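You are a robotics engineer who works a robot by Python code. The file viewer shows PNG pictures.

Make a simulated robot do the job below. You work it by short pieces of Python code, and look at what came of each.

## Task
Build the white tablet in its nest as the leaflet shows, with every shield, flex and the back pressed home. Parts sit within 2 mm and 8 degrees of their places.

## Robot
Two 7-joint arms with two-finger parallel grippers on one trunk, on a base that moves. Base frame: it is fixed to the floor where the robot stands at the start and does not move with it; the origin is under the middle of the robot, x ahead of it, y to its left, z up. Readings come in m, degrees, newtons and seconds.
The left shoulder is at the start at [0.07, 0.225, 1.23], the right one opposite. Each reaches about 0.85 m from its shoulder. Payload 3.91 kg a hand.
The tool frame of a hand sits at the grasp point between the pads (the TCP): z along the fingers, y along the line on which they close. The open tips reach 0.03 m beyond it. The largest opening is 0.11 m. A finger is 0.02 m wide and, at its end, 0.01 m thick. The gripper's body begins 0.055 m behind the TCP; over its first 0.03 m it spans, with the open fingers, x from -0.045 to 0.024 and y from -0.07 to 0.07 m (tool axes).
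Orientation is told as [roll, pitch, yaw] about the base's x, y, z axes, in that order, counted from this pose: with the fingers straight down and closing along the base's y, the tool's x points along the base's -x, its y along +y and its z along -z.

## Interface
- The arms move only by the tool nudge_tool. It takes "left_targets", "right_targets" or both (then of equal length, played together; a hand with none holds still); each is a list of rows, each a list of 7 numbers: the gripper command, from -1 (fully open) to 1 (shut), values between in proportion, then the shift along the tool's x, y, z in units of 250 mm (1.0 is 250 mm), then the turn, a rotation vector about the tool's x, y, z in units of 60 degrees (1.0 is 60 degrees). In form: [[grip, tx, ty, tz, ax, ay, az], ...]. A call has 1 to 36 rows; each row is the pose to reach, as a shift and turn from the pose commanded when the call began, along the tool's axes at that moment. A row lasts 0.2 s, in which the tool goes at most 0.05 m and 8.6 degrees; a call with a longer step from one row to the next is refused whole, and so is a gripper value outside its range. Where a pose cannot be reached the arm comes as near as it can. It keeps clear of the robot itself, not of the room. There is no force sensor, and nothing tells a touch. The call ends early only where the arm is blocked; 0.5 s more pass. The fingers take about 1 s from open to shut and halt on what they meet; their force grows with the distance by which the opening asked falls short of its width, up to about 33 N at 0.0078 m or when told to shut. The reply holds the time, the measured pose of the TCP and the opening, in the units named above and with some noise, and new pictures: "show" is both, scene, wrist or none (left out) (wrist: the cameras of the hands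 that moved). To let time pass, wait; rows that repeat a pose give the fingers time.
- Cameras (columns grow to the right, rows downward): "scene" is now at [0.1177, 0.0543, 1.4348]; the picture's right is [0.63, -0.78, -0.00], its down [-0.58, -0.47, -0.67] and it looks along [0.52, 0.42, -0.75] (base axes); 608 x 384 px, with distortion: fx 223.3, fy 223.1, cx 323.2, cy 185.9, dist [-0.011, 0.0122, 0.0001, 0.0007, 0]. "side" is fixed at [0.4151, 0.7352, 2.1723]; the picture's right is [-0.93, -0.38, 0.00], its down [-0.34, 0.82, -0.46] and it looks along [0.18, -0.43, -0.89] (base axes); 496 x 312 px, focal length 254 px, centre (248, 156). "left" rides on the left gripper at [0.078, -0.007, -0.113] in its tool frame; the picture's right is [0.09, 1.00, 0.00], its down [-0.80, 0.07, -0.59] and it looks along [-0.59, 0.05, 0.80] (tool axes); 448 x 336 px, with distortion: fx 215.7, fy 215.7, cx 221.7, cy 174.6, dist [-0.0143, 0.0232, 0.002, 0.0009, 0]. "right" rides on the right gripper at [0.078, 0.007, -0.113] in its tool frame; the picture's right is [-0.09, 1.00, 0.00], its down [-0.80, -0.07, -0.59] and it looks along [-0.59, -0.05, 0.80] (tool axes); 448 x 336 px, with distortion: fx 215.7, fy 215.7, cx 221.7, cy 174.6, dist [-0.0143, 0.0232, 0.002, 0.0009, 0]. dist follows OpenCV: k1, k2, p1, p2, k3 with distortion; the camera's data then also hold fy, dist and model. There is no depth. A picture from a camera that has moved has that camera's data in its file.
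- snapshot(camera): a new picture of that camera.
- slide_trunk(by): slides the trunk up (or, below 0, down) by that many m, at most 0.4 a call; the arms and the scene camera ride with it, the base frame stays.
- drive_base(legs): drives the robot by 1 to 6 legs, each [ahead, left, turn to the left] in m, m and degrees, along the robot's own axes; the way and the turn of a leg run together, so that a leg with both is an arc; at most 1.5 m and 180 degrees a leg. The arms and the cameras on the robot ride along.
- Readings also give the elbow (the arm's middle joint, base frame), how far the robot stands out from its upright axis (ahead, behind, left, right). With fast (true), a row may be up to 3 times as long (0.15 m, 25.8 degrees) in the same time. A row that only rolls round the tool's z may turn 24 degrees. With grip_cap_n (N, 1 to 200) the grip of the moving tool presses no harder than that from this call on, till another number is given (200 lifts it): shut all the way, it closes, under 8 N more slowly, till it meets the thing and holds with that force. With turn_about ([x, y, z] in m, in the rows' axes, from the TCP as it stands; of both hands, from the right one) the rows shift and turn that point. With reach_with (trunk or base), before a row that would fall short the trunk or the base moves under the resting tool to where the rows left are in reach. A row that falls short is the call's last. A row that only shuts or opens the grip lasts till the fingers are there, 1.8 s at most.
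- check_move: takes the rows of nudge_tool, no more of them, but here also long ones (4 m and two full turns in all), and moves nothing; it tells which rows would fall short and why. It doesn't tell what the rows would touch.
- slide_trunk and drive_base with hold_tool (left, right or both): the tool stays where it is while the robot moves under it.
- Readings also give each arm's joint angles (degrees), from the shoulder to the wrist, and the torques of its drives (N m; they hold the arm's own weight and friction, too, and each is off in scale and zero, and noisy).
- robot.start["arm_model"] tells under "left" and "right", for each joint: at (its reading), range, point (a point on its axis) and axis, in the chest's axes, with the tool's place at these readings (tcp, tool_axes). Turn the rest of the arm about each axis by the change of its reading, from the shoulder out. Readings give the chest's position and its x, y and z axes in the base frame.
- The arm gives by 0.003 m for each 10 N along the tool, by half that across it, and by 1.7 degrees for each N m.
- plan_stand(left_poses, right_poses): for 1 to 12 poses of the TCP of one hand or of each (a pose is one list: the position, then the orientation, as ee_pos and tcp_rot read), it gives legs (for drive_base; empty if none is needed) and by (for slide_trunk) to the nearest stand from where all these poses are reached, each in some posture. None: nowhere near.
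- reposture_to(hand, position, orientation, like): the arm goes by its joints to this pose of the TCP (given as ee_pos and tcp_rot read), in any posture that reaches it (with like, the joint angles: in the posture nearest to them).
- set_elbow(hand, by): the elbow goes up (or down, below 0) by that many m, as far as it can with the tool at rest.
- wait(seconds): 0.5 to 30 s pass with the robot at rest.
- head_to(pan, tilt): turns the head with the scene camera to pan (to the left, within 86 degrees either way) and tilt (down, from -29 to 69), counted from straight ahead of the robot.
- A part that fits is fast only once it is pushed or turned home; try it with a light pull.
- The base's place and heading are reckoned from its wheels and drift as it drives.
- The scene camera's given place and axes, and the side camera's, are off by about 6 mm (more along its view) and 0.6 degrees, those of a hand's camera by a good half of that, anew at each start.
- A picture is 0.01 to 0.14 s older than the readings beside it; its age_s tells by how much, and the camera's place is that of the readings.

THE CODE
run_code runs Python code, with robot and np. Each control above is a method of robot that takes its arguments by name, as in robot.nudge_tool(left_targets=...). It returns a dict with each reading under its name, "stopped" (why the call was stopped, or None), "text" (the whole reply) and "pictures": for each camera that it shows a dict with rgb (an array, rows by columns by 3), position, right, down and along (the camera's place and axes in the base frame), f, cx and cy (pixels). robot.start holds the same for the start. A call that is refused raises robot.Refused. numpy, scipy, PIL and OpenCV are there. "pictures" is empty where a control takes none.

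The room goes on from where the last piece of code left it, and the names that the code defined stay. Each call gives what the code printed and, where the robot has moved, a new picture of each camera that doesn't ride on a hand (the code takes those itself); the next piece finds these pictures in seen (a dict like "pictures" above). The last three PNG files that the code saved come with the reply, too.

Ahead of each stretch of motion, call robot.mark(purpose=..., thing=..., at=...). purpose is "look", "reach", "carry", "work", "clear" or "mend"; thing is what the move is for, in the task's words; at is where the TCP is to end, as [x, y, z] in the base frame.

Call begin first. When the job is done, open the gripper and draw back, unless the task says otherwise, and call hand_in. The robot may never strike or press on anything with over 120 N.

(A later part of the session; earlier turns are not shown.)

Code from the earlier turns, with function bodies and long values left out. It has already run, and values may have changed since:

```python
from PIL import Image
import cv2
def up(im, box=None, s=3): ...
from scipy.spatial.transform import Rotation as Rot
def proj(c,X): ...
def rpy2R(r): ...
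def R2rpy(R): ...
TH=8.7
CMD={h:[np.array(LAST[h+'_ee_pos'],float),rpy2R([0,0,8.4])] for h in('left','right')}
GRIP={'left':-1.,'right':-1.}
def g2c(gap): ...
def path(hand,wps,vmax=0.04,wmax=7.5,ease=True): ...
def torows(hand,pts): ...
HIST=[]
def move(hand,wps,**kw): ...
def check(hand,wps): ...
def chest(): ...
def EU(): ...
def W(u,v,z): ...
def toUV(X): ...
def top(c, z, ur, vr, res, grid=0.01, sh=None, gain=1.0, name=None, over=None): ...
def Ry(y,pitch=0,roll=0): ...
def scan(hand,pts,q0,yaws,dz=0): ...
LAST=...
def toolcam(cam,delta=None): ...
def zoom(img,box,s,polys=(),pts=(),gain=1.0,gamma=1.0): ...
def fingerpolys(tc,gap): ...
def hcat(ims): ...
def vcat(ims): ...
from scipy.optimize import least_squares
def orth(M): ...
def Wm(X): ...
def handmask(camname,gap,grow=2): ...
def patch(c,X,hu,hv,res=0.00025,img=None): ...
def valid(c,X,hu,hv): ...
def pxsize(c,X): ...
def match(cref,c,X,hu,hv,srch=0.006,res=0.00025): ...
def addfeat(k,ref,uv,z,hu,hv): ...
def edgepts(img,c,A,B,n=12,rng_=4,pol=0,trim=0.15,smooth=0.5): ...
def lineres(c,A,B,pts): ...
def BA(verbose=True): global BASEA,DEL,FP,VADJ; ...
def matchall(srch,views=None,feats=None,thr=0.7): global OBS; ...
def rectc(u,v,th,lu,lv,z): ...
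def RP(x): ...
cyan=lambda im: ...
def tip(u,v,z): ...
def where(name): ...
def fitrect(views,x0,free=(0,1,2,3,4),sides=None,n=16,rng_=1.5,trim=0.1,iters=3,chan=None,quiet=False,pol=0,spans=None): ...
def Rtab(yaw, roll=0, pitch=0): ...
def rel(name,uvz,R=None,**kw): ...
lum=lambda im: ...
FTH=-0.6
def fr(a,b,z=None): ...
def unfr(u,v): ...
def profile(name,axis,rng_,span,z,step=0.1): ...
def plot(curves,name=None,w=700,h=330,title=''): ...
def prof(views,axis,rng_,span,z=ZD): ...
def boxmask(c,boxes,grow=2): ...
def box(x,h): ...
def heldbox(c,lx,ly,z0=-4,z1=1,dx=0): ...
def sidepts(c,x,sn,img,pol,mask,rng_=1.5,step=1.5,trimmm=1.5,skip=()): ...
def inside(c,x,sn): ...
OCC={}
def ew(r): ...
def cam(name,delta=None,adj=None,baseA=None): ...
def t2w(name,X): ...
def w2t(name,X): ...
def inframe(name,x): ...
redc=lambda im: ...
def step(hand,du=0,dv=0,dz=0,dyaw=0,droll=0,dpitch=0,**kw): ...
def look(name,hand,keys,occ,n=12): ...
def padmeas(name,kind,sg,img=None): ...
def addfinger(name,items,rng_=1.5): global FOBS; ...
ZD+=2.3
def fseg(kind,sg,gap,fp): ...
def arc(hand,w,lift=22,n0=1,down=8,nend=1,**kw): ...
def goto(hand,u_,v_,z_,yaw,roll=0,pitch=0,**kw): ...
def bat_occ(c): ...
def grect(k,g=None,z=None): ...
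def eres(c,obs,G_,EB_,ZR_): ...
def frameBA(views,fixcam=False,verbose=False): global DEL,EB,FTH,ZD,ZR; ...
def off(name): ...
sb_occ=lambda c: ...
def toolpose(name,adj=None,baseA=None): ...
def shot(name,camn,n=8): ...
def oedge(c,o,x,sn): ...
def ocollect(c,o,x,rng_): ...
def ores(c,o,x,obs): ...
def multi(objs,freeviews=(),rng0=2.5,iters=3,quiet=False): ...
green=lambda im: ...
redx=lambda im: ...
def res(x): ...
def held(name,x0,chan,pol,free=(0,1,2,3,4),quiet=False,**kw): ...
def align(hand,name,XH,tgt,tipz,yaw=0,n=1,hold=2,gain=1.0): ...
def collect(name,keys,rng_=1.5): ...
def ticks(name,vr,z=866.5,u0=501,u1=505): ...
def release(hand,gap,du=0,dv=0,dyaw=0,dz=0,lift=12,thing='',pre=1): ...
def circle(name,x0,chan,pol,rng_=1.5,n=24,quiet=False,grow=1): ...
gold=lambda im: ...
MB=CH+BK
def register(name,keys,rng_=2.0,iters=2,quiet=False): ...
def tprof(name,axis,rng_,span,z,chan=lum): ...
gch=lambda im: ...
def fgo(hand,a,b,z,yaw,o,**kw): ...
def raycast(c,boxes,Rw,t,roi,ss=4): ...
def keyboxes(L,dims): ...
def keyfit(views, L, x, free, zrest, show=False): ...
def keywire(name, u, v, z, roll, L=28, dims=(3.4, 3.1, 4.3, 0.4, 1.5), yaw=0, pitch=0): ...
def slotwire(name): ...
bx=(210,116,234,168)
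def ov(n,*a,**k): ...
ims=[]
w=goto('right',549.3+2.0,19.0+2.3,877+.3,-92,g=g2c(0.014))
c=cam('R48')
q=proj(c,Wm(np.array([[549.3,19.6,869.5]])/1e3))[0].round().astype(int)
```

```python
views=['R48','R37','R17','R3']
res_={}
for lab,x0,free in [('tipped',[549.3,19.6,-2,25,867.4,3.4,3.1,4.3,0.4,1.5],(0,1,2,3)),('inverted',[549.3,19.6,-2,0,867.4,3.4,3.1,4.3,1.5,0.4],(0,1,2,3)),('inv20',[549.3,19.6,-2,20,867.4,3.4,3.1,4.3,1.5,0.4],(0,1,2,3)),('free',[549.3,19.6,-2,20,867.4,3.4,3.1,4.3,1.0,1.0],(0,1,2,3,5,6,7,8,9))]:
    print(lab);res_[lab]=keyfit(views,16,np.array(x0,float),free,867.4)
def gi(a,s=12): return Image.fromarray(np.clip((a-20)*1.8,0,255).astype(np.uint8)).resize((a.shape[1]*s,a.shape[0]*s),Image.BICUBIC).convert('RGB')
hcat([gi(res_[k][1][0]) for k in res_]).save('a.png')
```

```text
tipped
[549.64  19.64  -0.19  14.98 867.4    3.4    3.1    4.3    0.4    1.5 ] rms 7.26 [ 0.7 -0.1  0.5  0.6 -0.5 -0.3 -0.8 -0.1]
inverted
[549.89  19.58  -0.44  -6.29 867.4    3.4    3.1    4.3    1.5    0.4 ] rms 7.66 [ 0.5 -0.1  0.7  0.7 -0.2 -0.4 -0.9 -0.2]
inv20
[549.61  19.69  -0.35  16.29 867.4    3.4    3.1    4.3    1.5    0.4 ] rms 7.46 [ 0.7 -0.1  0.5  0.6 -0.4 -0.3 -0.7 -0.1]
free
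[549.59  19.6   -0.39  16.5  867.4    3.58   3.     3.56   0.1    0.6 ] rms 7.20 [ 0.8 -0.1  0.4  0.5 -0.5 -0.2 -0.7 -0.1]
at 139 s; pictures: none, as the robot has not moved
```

```python
def rkwire(name,u,v,roll,dims,yaw=0,L=16):
    Rw=Rot.from_euler('ZY',[yaw,roll],degrees=True).as_matrix();B=keyboxes(L,dims)
    cs=np.array([[a,b,z] for lo,hi in B for a in(lo[0],hi[0]) for b in(lo[1],hi[1]) for z in(lo[2],hi[2])])@Rw.T
    t=np.array([u-(cs[:,0].min()+cs[:,0].max())/2,v,867.4-cs[:,2].min()]);c=cam(name);out=[]
    for lo,hi in B:
        for y in (lo[1],hi[1]):
            P=np.array([[lo[0],y,lo[2]],[hi[0],y,lo[2]],[hi[0],y,hi[2]],[lo[0],y,hi[2]],[lo[0],y,lo[2]]])@Rw.T+t
            out.append(proj(c,Wm(P/1e3)))
    return out
c=cam('R48');b2=(212,120,232,150)
Gc=np.repeat(c['rgbf'][...,1:2],3,2)*1.6;Yc=np.repeat(lum(c['rgbf'])[...,None],3,2)*1.6;Rc_=np.repeat(c['rgbf'][...,0:1],3,2)*1.6
hcat([zoom(Yc,b2,18),zoom(Gc,b2,18),zoom(Rc_,b2,18),zoom(c['rgbf'],b2,18,gain=1.4)]).save('a.png')
hcat([zoom(Yc,b2,18,polys=rkwire('R48',550.3,19.5,r_,d_)) for r_,d_ in [(26,(3.4,3.1,4.3,.4,1.5)),(15,(3.4,3.1,4.3,.4,1.5)),(0,(3.4,3.1,4.3,1.5,.4)),(7,(3.4,3.1,4.3,1.5,.4))]]).save('b.png')
print(np.arange(214,230));
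for y in list(range(123,131))+list(range(139,149)): print(y,lum(c['rgbf'])[y,214:230].round().astype(int))
```

```text
[214 215 216 217 218 219 220 221 222 223 224 225 226 227 228 229]
123 [127 126 123 116 112 111 108 107 109 111 112 111 115 119 121 123]
124 [126 125 125 119 114 112 109 106 107 107 107 107 110 114 115 117]
125 [128 125 128 117  92  76 103 111 111 109 109 100 105 109 109 113]
126 [122 122 100  58  51  49  54  89 105 106 105  94 101 107 107 111]
127 [120 121  90  62  63  62  59  62  73  86  89  94  99 105 104 106]
128 [119 119  95  61  71  80  69  64  59  62  60  72  86 101  99 100]
129 [120 121 103  61  68  73  66  64  63  74  66  60  77  96  93  95]
130 [117 118 111  60  62  69  65  64  62  63  61  60  68  89  86  89]
139 [75 73 73 69 57 52 58 51 51 50 57 59 59 71 77 78]
140 [77 73 73 71 57 51 59 51 51 52 57 57 56 66 77 80]
141 [80 77 74 71 57 51 55 53 52 54 64 58 55 64 77 81]
142 [80 78 78 78 62 54 58 54 52 50 61 62 71 78 80 85]
143 [78 80 80 82 64 54 55 54 52 50 72 89 84 82 81 84]
144 [78 80 80 82 74 60 54 54 49 49 74 89 86 86 86 89]
145 [77 80 81 80 84 81 67 51 47 55 81 91 89 90 89 91]
146 [76 82 81 79 82 85 92 70 89 97 89 87 87 88 90 94]
147 [79 85 84 83 84 85 94 93 96 95 91 92 91 90 94 99]
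148 [ 78  89  87  87  88  88  95  96  97  95  93  94  95  94  96 102]
at 139 s; pictures: a.png, b.png
```

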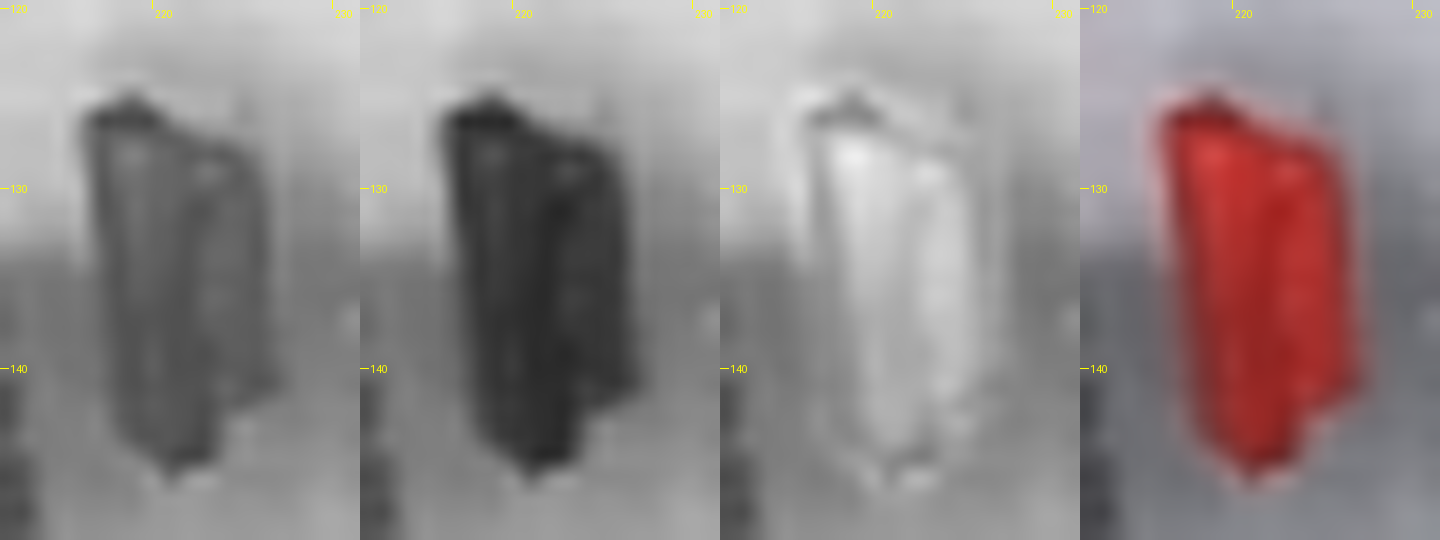

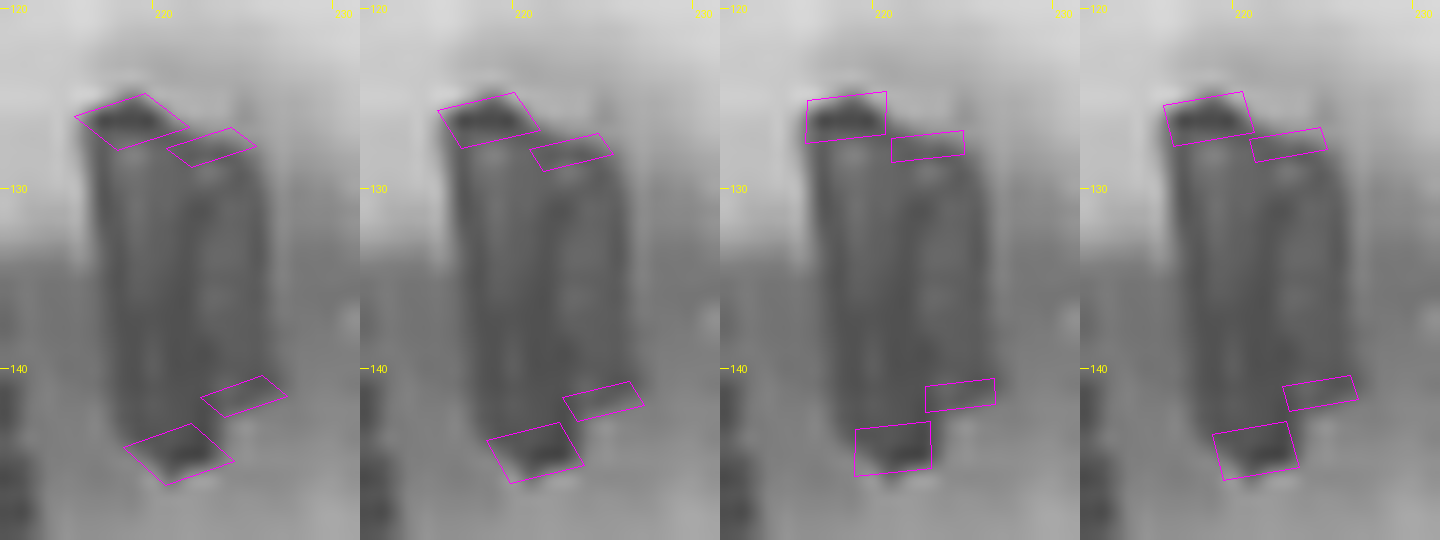

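```python
X,r=where('R48')
def fingers(X,yaw,gap,z):
    Rz=Rot.from_euler('z',yaw+90,degrees=True).as_matrix()[:2,:2];o=[]
    for s in(-1,1):
        P=np.array([[s*gap/2,-10],[s*(gap/2+10),-10],[s*(gap/2+10),10],[s*gap/2,10],[s*gap/2,-10]])@Rz.T+X[:2]
        o.append(np.c_[P,np.full(5,z)]/1e3)
    return o
hcat([top(cam('R48'),z/1e3,(0.515,0.575),(0.0,0.05),0.00008,grid=0.005,gain=1.3,over=fingers(X,r[2],13.1,z)) for z in (874.4,X[2])]).save('a.png')
```

```text
R48 tip uvz [550.62  19.1  878.54] rpy [ -0.11  -0.24 -92.1 ] gap 0.0131 cmd tip [551.3  21.3 877.3]
at 139 s; pictures: a.png
```

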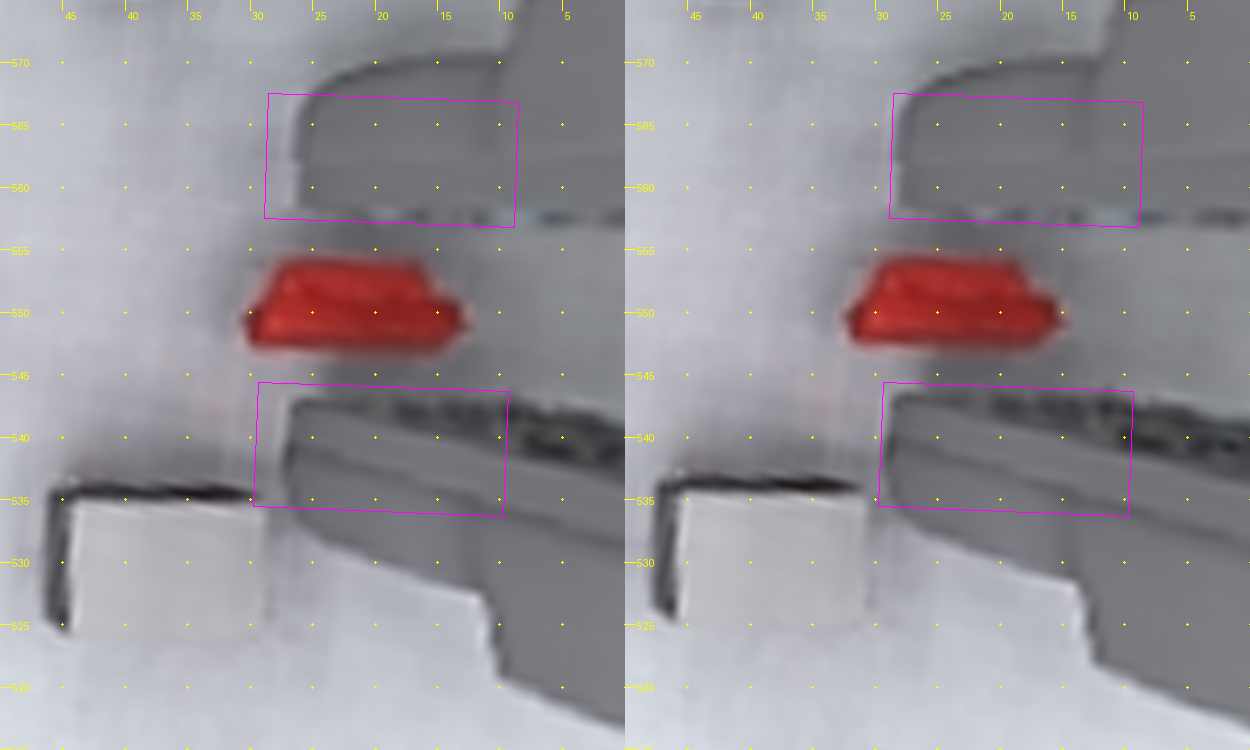

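```python
move('right',[step('right',0.2,-2.1,-2.5,1.8,n=1),step('right',0.2,-2.1,-9.4,1.8,n=2,hold=1)])
shot('R49','right',24);X,r=where('R49');print(off('R49'))
for h in HIST[-2:]: print(h[4]['right_joint torques'])
c=cam('R49');Yc=np.repeat(lum(c['rgbf'])[...,None],3,2)*1.6;b2=(204,118,238,158)
hcat([zoom(c['rgbf'],b2,16,gain=1.4),zoom(Yc,b2,16,polys=rkwire('R49',550.65,19.5,28,(3.1,3.1,4.3,.4,1.6)))]).save('a.png')
```

```text
right t 140.0 ee [0.5408 0.099  0.8979] [-0.4, -0.3, -81.9] gap 0.0131 err mm [-1.5 -3.4  0. ] deg [-0.35  0.35 -0.4 ] q [110.9, 40.9, -128.9, 119.8, -61.3, 1.9, -105.9] elbow [0.4789, -0.1432, 1.3036] chest z 1.23 stopped None
R49 tip uvz [549.4   15.76 867.93] rpy [ -0.29  -0.31 -90.55] gap 0.0131 cmd tip [551.5  19.2 867.9]
[ 2.09857984  3.44038556 -0.02921   ]
[11.76, -2.33, 5.09, -0.37, 0.1, -0.03, 0.0]
[12.1, -1.97, 5.14, -0.04, 0.06, -0.04, 0.03]
at 140 s; pictures: scene, side, a.png
```

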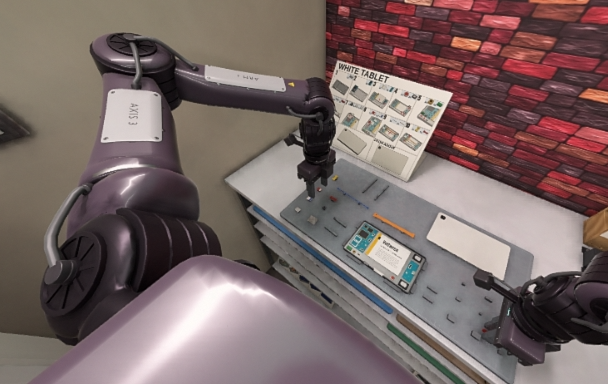

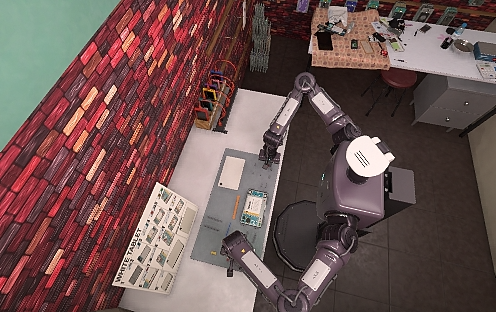

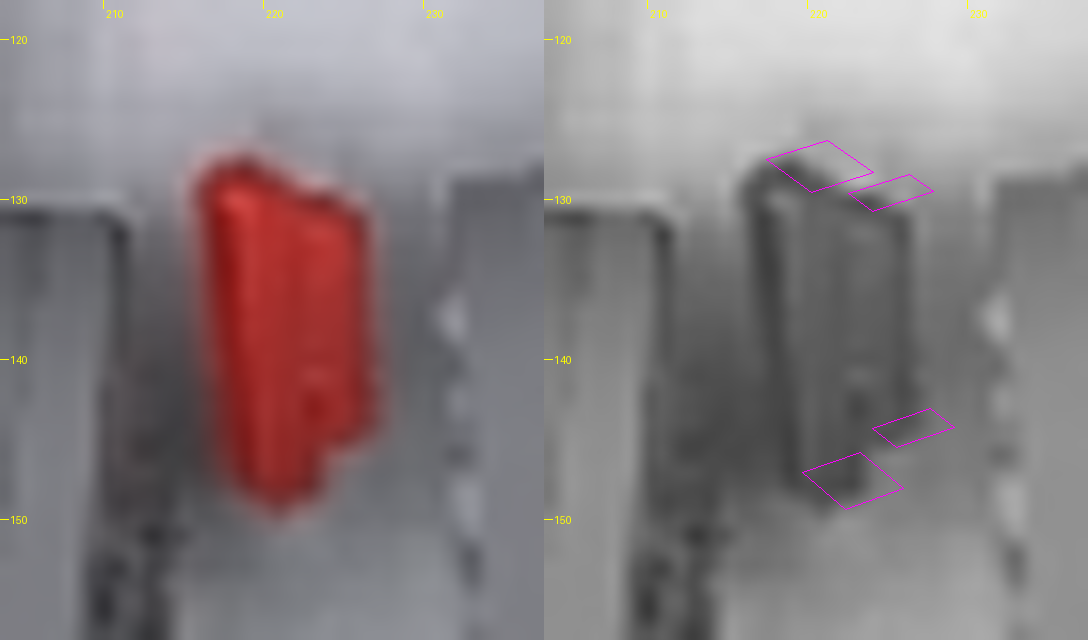

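```python
move('right',[dict(g=1.0)],grip_cap_n=8)
shot('R50','right',24);X,r=where('R50');print(off('R50'))
c=cam('R50');Yc=np.repeat(lum(c['rgbf'])[...,None],3,2)*2.2;b2=(204,118,238,158)
hcat([zoom(c['rgbf'],b2,16,gain=1.6),zoom(Yc,b2,16),zoom(cam('R49')['rgbf'],b2,16,gain=1.4)]).save('a.png')
```

```text
right t 140.8 ee [0.5401 0.0986 0.8982] [0.0, -0.1, -81.8] gap 0.0062 err mm [-2.2 -3.8  0.3] deg [-0.1  -0.01 -0.3 ] q [111.0, 41.4, -129.1, 120.2, -61.0, 1.5, -106.1] elbow [0.4745, -0.1464, 1.3043] chest z 1.23 stopped None
R50 tip uvz [548.84  15.55 868.77] rpy [  0.03  -0.06 -90.49] gap 0.0062 cmd tip [551.5  19.2 867.9]
[ 2.65590342  3.65005649 -0.87066526]
at 141 s; pictures: scene, side, a.png
```

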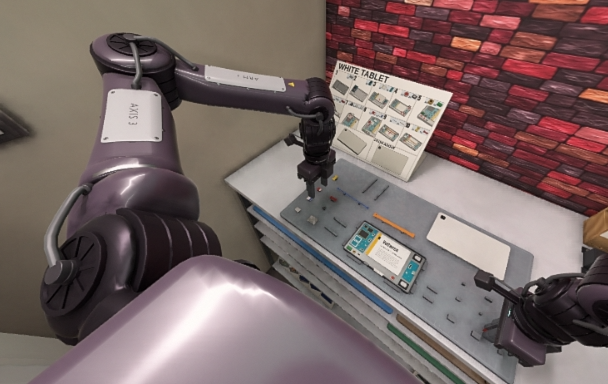

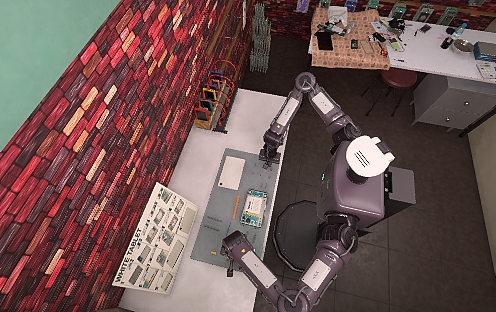

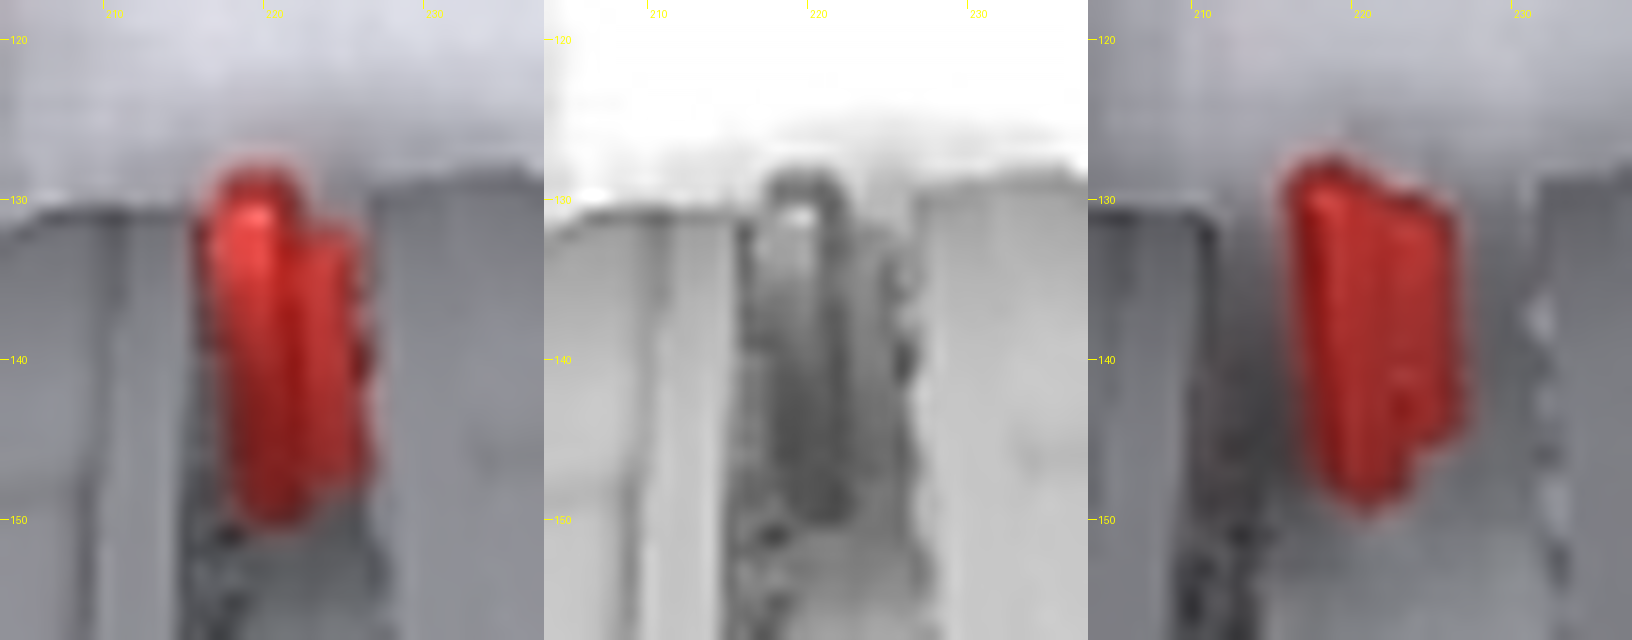

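```python
def arc2(hand,w,yaw0,yaw1,lift=22,**kw):
    """arc with a long turn about the vertical, spread over the way"""
    ws=arc(hand,w,lift=lift,**kw);a2,b=ws[1],ws[2];R0=CMD[hand][1]
    n=max(int(np.ceil(abs(yaw1-yaw0)/8.3)),int(np.ceil(np.linalg.norm(b['p']-a2['p'])/0.035)))
    mid=[]
    Rend=Rot.from_euler('z',yaw1-yaw0,degrees=True).as_matrix()@R0;rv=Rot.from_matrix(w['R']@Rend.T).as_rotvec()
    g0=GRIP[hand];g1=w.get('g',g0)
    for i in range(1,n+1):
        t=i/n;mid.append(dict(p=a2['p']+(b['p']-a2['p'])*t,R=Rot.from_rotvec(rv*t).as_matrix()@Rot.from_euler('z',(yaw1-yaw0)*t,degrees=True).as_matrix()@R0,w=8.55,g=g0+(g1-g0)*t))
    return ws[:2]+mid+ws[3:]
w=goto('right',520.4+1.3,301.8+2.2,ZD+10,-270+FTH)
ws=arc2('right',w,-90.2,-270+FTH,lift=24)
check('right',ws)
```

```text
26 right hand would fall short: row 24, 25, 26 (row 24: the arm would meet the robot's body; short by 0.002 m and 70.0 degrees; another posture of the arm reaches the last pose; with reach_with the robot looks for a place from which the rows are in reach)
at 141 s; pictures: scene, side
```

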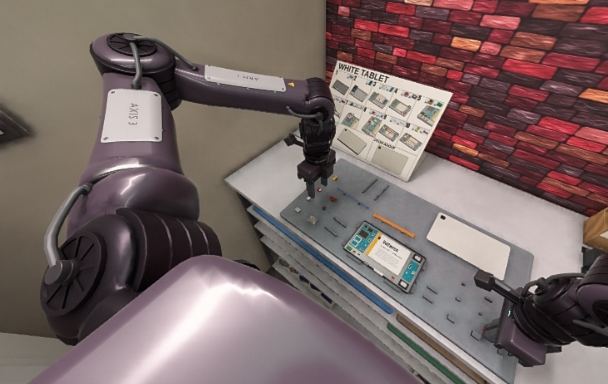

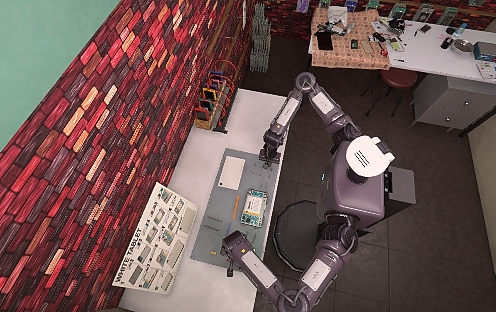

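```python
print([ (j['range']) for j in robot.start['arm_model']['right']['joints']] if 'joints' in robot.start['arm_model']['right'] else robot.start['arm_model']['right'])
print(LAST['right_joint angles'], LAST["right joints allow a turn about the tool's z of"])
for yaw in (-200,-230,-250,-260):
    w=goto('right',521.7,304,ZD+10,yaw);print(yaw,end=' ');check('right',arc2('right',w,-90.2,yaw,lift=24))
w=goto('right',521.7,304,ZD+10,90+FTH);print('+90',end=' ');check('right',arc2('right',w,-90.2,90+FTH,lift=24))
```

```text
{'at': [163.73, 8.61, -111.77, 112.7, -42.88, 62.42, -152.2], 'range': [[-66.0, 170.0], [-23.0, 147.0], [-147.0, 147.0], [2.0, 144.0], [-84.0, 84.0], [-115.0, 115.0], [-172.0, 172.0]], 'point': [[0.0671, -0.1571, 0.0001], [0.0671, -0.2271, 0.0], [0.0918, -0.2407, 0.0854], [0.1574, -0.2541, 0.2855], [0.2391, 0.0082, 0.2072], [0.2981, 0.0393, 0.1728], [0.2983, 0.0394, 0.1178]], 'axis': [[0.0, -1.0, -0.0017], [0.9606, 0.0005, -0.2779], [0.2748, -0.1513, 0.9495], [-0.8767, 0.3661, 0.3121], [0.4059, 0.2147, 0.8884], [-0.4667, 0.8844, -0.0005], [0.0041, 0.0016, -1.0]], 'slides': [False, False, False, False, False, False, False], 'tcp': [0.2989, 0.0396, -0.0172], 'tool_axes': [[-1.0, -0.0002, -0.0041], [-0.0002, 1.0, 0.0016], [0.0041, 0.0016, -1.0]]}
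[111.0, 41.4, -129.1, 120.2, -61.0, 1.5, -106.1] [280.0, -70.0]
-200 18 every row is in reach
-230 21 every row is in reach
-250 24 every row is in reach
-260 25 every row is in reach
+90 26 right hand would fall short: row 16, 17, 18, 19, 20, 21, 22, 23, 24, 25, 26 (row 16: the arm would meet the robot's body; short by 0.004 m and 3.0 degrees; another posture of the arm reaches the last pose; with reach_with the robot looks for a place from which the rows are in reach)
at 141 s; pictures: scene, side
```

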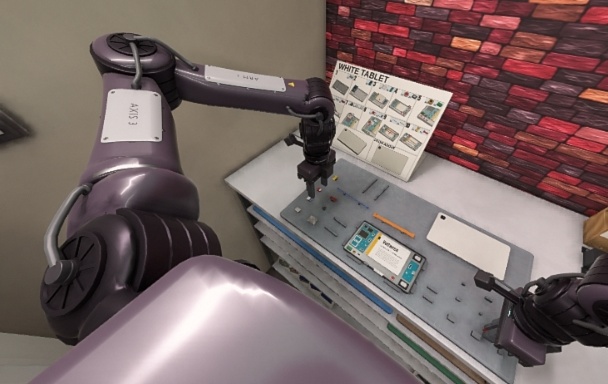

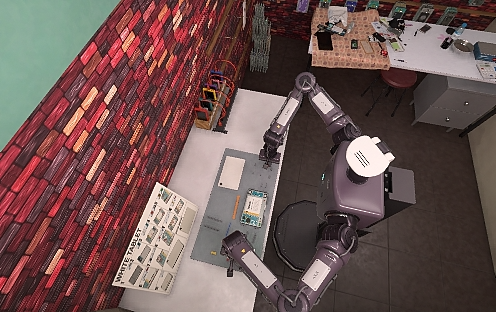

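```python
y0=R2rpy(Rot.from_euler('z',-TH,degrees=True).as_matrix()@CMD['right'][1])[2];print(y0)
w=goto('right',520.6+1.3,301.8+2.2,ZD+10,y0-179.6)
ws=arc2('right',w,y0,y0-179.6,lift=24)
pts=path('right',ws);t=robot.check_move(right_targets=torows('right',pts))['text'];print(len(pts),t)
if 'every row' in t:
    robot.mark(purpose='carry',thing='red power key',at=list(tip(520.3,301.8,ZD+0.8)))
    move('right',ws)
    shot('R51','right',24);where('R51')
    c=cam('R51');up(np.clip(c['rgbf'],0,255).astype(np.uint8),None,2).save('a.png')
```

```text
-90.19999999999999
26 every row is in reach
right t 146.2 ee [0.4685 0.377  0.9127] [0.0, 0.3, 98.8] gap 0.0062 err mm [-1.4 -2.4 -0.1] deg [-0.3  -0.05 -0.1 ] q [99.3, -7.6, -108.5, 92.9, -70.0, 8.1, 100.0] elbow [0.5067, 0.1072, 1.2742] chest z 1.2312 stopped None
R51 tip uvz [519.48 301.43 882.61] rpy [ 0.09  0.28 90.06] gap 0.0062 cmd tip [521.9  304.   882.77]
at 146 s; pictures: scene, side, a.png
```

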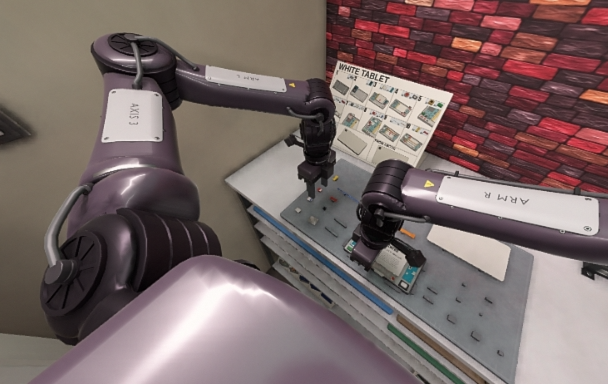

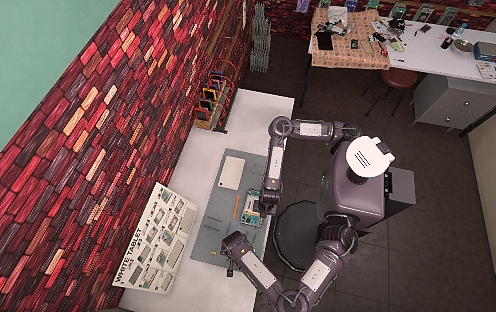

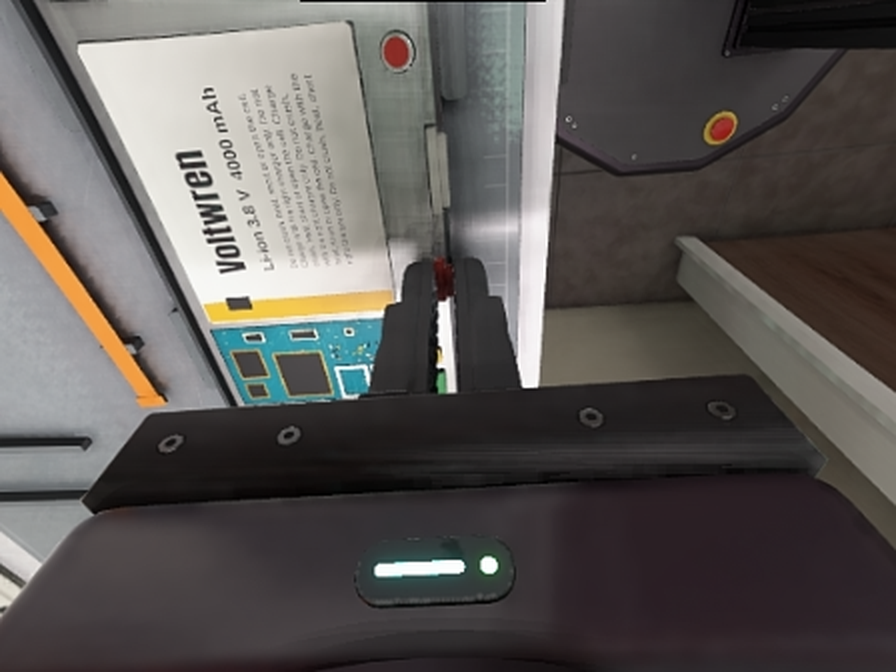

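```python
OCC['R51']=lambda c:[heldbox(c,24,8,-5,3)];register('R51',['RIM','B']+MB,rng_=3.0,iters=3);X,r=where('R51')
c=cam('R51')
def slots(z=None):
    o=[np.array(P)/1e3 for P in ([[519.75,277.2,ZD],[523.55,277.2,ZD],[523.3,248.5,ZD],[519.5,248.5,ZD]],[[519.9,290.5,ZD],[523.7,290.5,ZD],[523.8,307.15,ZD],[520,307.15,ZD]],[[517.5,292.35,ZD+4.3],[517.35,275.3,ZD+4.3],[519.7,275.3,ZD+4.3],[519.85,292.35,ZD+4.3],[517.5,292.35,ZD+4.3]],[[517.7,315,ZD+4.3],[517.6,305.2,ZD+4.3],[519.95,305.2,ZD+4.3],[520.05,315,ZD+4.3]],[[517.1,240,ZD+4.3],[517.15,250.4,ZD+4.3],[519.5,250.4,ZD+4.3],[519.4,240,ZD+4.3]])]
    return o
vcat([top(c,ZD/1e3,(0.510,0.532),(0.240,0.320),0.00006,grid=0.005,gain=1.5,over=ov_) for ov_ in (None,slots())]).save('a.png')
b3=(208,100,236,158);Yc=np.repeat(lum(c['rgbf'])[...,None],3,2)*3
hcat([zoom(c['rgbf'],b3,14,gain=2.2),zoom(Yc,b3,14),zoom(Yc,b3,14,polys=[proj(c,Wm(P)) for P in slots()]+keywire('R51',X[0]+.1,X[1]-3,X[2]-.5,0,L=16,dims=(3.1,3.2,4.3,.4,1.5),yaw=r[2]-90))]).save('b.png')
```

```text
R51 adj [0.84 0.6  0.44] [-0.79  0.01  0.17] edges 28 rms 0.25 B.f 0.74 B.l 0.32 b1.n 0.34
R51 tip uvz [520.33 301.49 883.05] rpy [ 0.22  1.07 90.24] gap 0.0062 cmd tip [521.9  304.   882.77]
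at 146 s; pictures: a.png, b.png
```

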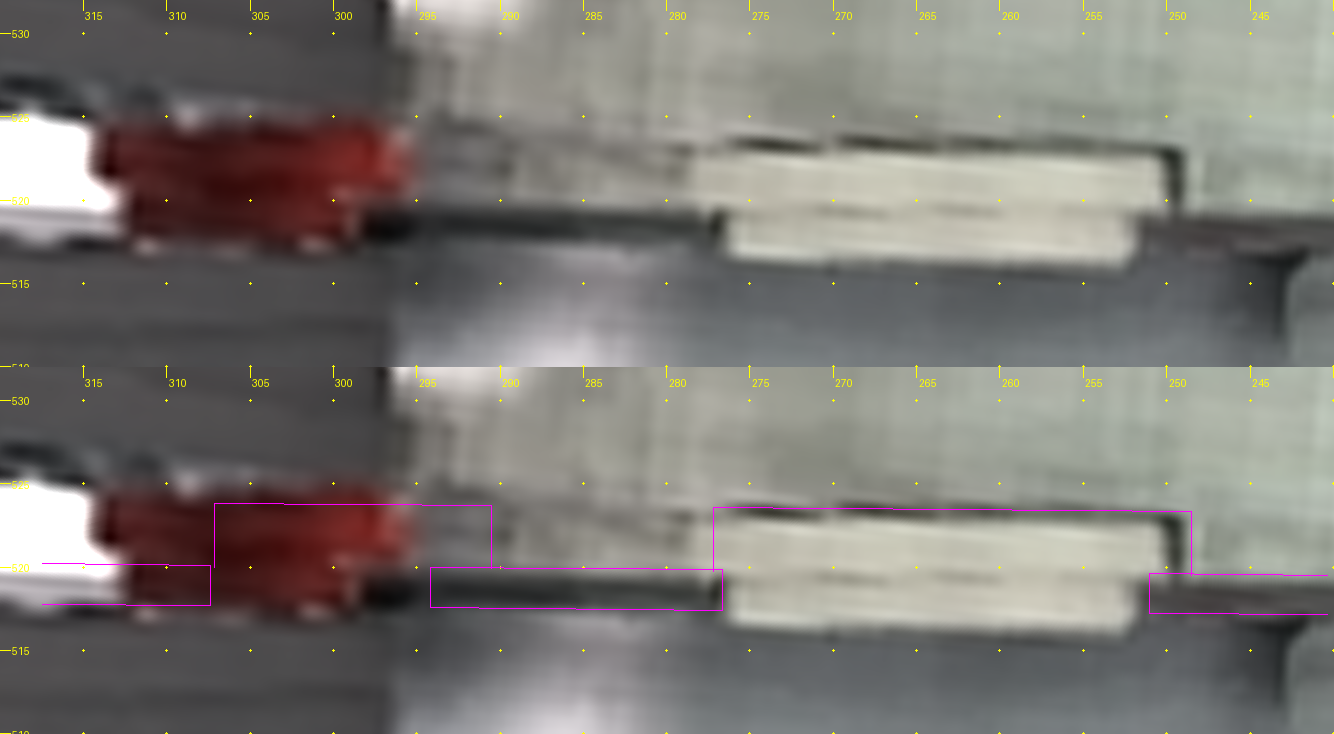

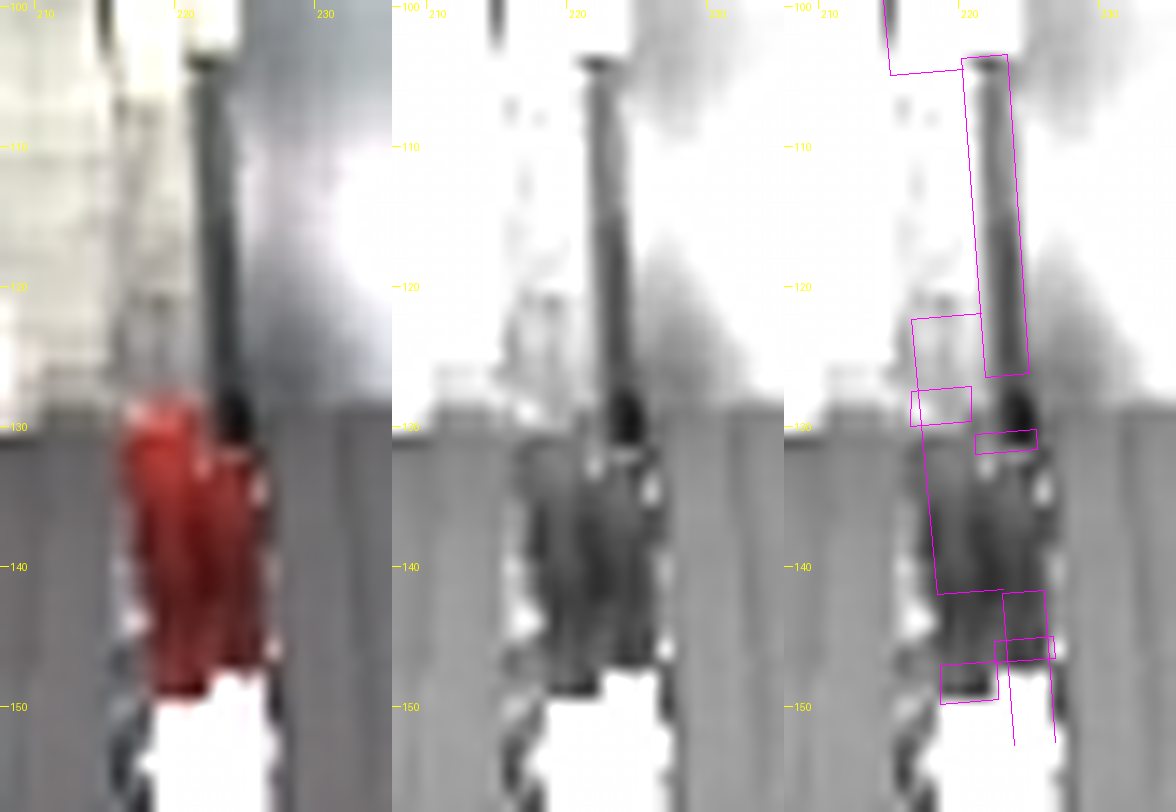

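```python
def relpose(n0,n1,pts,hw=0.010):
    c0,c1=cam(n0),cam(n1)
    for P in pts:
        print(P,np.round(match(c0,c1,Wm(np.array(P)/1e3),hw,hw),5))
P=[[529,36.5,874.4],[579,37,874.4],[622,31,874.4],[529,86,874.4],[578,87,874.4],[621,88,874.4]]
for a,b in [('R49','R50'),('R48','R49'),('R37','R49')]:
    print(a,b)
    try: relpose(a,b,P)
    except Exception as e: print(e)
```

```text
R49 R50
unsupported operand type(s) for *: 'NoneType' and 'float'
R48 R49
setting an array element with a sequence. The requested array has an inhomogeneous shape after 1 dimensions. The detected shape was (2,) + inhomogeneous part.
R37 R49
unsupported operand type(s) for *: 'NoneType' and 'float'
at 146 s; pictures: none, as the robot has not moved
```

```python
def shiftpx(n0,n1,P,hw=11):
    c0,c1=cam(n0),cam(n1);q0=proj(c0,Wm(np.array([P])/1e3))[0];q1=proj(c1,Wm(np.array([P])/1e3))[0]
    x,y=q0.round().astype(int);a=lum(c0['rgbf']).astype(np.float32);b=lum(c1['rgbf']).astype(np.float32)
    if not(hw<x<448-hw and hw<y<336-hw): return None
    T=a[y-hw:y+hw+1,x-hw:x+hw+1];M=np.array([[1,0,x-hw+q1[0]-q0[0]],[0,1,y-hw+q1[1]-q0[1]]],np.float32)
    try: cc,M=cv2.findTransformECC(T,b,M,cv2.MOTION_TRANSLATION,(3,100,1e-5),None,3)
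    except Exception as e: return None
    return q0+np.array([M[0,2]-(x-hw),M[1,2]-(y-hw)]),q1,cc
for a,b in [('R49','R50'),('R48','R49')]:
    obs=[(p,shiftpx(a,b,p)) for p in P];obs=[(p,o) for p,o in obs if o is not None]
    for p,o in obs: print(a,b,p,(o[0]-o[1]).round(2),round(o[2],3))
    c1=cam(b)
    def res(d):
        cc=dict(c1);cc['position']=c1['position']+Wm(d/1e3);return np.concatenate([proj(cc,Wm(np.array([p])/1e3))[0]-o[0] for p,o in obs])
    s=least_squares(res,np.zeros(3));print('camera shift vs reading',s.x.round(2),'rms',np.sqrt((s.fun**2).mean()).round(2))
```

```text
R49 R50 [529, 36.5, 874.4] [-0.61 -0.13] 0.986
R49 R50 [579, 37, 874.4] [-0.33 -0.39] 0.974
R49 R50 [622, 31, 874.4] [ 0.26 -0.36] 0.992
R49 R50 [529, 86, 874.4] [-0.48  2.91] 0.988
R49 R50 [578, 87, 874.4] [-0.39 -1.16] 0.97
camera shift vs reading [0.19 0.11 0.04] rms 1.01
R48 R49 [529, 36.5, 874.4] [-0.62  0.7 ] 0.975
R48 R49 [579, 37, 874.4] [-1.69  0.4 ] 0.947
R48 R49 [622, 31, 874.4] [-2.63  1.05] 0.973
R48 R49 [529, 86, 874.4] [-0.07  4.13] 0.977
R48 R49 [578, 87, 874.4] [-2.67  2.51] 0.914
R48 R49 [621, 88, 874.4] [-4.25  2.72] 0.963
camera shift vs reading [0.85 1.24 1.87] rms 0.56
at 146 s; pictures: none, as the robot has not moved
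```

```python
move('right',[step('right',-0.3,0.9,-4.6,-0.6,n=2,hold=1)])
shot('R52','right',24);OCC['R52']=OCC['R51'];register('R52',['RIM','B']+MB,rng_=3.0,iters=3);X,r=where('R52');print(off('R52'))
c=cam('R52')
vcat([top(c,ZD/1e3,(0.510,0.532),(0.240,0.320),0.00006,grid=0.005,gain=1.5,over=ov_) for ov_ in (None,slots())]).save('a.png')
b3=(208,100,236,158);Yc=np.repeat(lum(c['rgbf'])[...,None],3,2)*2
hcat([zoom(c['rgbf'],b3,14,gain=2.0),zoom(Yc,b3,14),zoom(Yc,b3,14,polys=[proj(c,Wm(P)) for P in slots()]+keywire('R52',X[0]-.1,X[1]-3.2,X[2]+.9,0,L=16,dims=(3.1,3.2,4.3,.4,1.5),yaw=r[2]-90))]).save('b.png')
```

```text
right t 147.0 ee [0.468  0.3782 0.9093] [0.0, 0.2, 98.3] gap 0.0062 err mm [-1.5 -2.1  1.1] deg [-0.2  -0.03 -0.  ] q [100.0, -8.2, -109.5, 92.8, -68.8, 8.7, 100.9] elbow [0.5062, 0.1068, 1.2754] chest z 1.2289 stopped None
R52 adj [0.06 1.2  0.43] [-0.82  0.13  0.21] edges 29 rms 0.20 B.f 0.51
R52 tip uvz [519.69 302.66 878.87] rpy [ 0.34  1.06 89.78] gap 0.0062 cmd tip [521.6  304.9  878.17]
[ 1.91429678  2.23722763 -0.69742878]
at 147 s; pictures: scene, side, a.png, b.png
```

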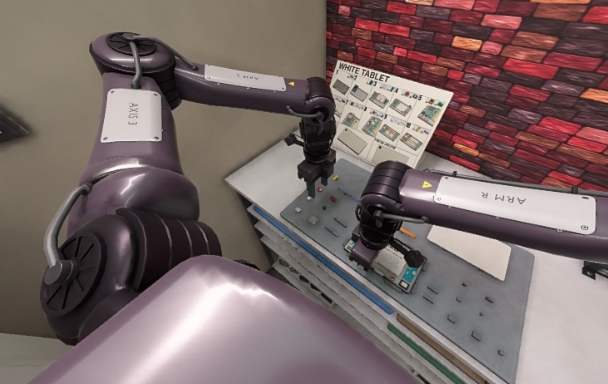

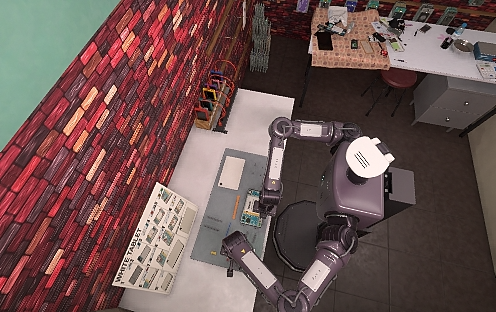

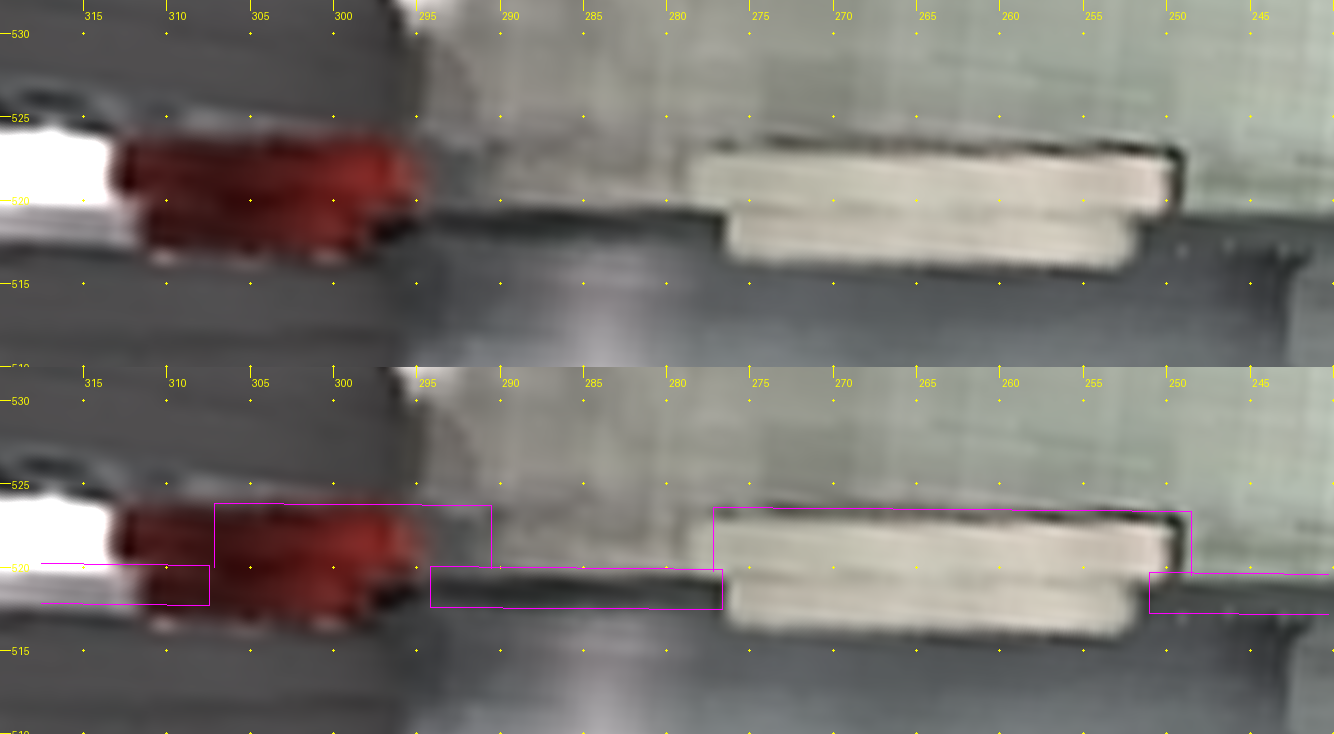

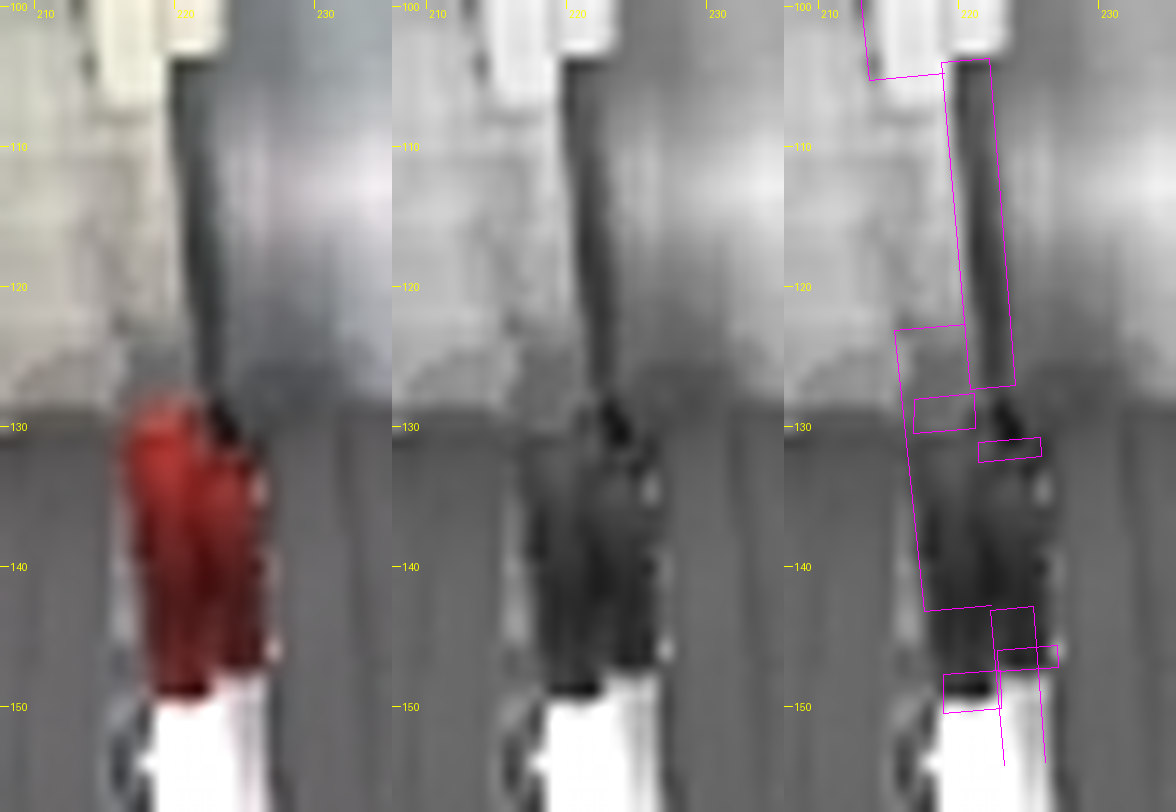

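```python
move('right',[step('right',0.1,0,-3.1,-0.1,n=2,hold=1)])
def rk(n):
    shot(n,'right',24);OCC[n]=OCC['R51'];register(n,['RIM','B']+MB,rng_=3.0,iters=3);X,r=where(n);print(off(n))
    c=cam(n)
    b3=(208,100,236,158);Yc=np.repeat(lum(c['rgbf'])[...,None],3,2)*2
    hcat([zoom(c['rgbf'],b3,14,gain=2.0),zoom(Yc,b3,14),zoom(Yc,b3,14,polys=[proj(c,Wm(P)) for P in slots()]+keywire(n,X[0]+.2,X[1]-3.3,X[2]+.9,0,L=16,dims=(3.1,3.2,4.3,.4,1.5),yaw=r[2]-90))]).save('b.png')
    for h in HIST[-3:]: print(h[4]['right_joint torques'])
    return X,r
X,r=rk('R53')
```

```text
right t 147.6 ee [0.4688 0.3775 0.9054] [0.0, 0.2, 98.3] gap 0.0062 err mm [-0.8 -2.8  0.3] deg [-0.2  -0.03  0.1 ] q [99.6, -8.3, -109.8, 92.6, -68.6, 8.4, 100.8] elbow [0.5071, 0.1114, 1.2709] chest z 1.229 stopped None
R53 adj [0.72 0.76 0.31] [-0.69  0.05  0.19] edges 26 rms 0.24 B.f 0.59 b2.r 0.33 bCo.f 0.38 bCo.l 0.35
R53 tip uvz [520.21 302.32 875.53] rpy [ 0.28  0.97 89.77] gap 0.0062 cmd tip [521.7  304.9  875.07]
[ 1.48709433  2.57934026 -0.46203605]
[12.66, 2.21, 5.91, -0.65, 0.02, -0.06, 0.01]
[12.27, 1.31, 5.89, -1.1, 0.06, -0.04, 0.0]
[12.0, 1.98, 5.88, -0.3, 0.06, 0.05, 0.08]
at 148 s; pictures: scene, side, b.png
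```

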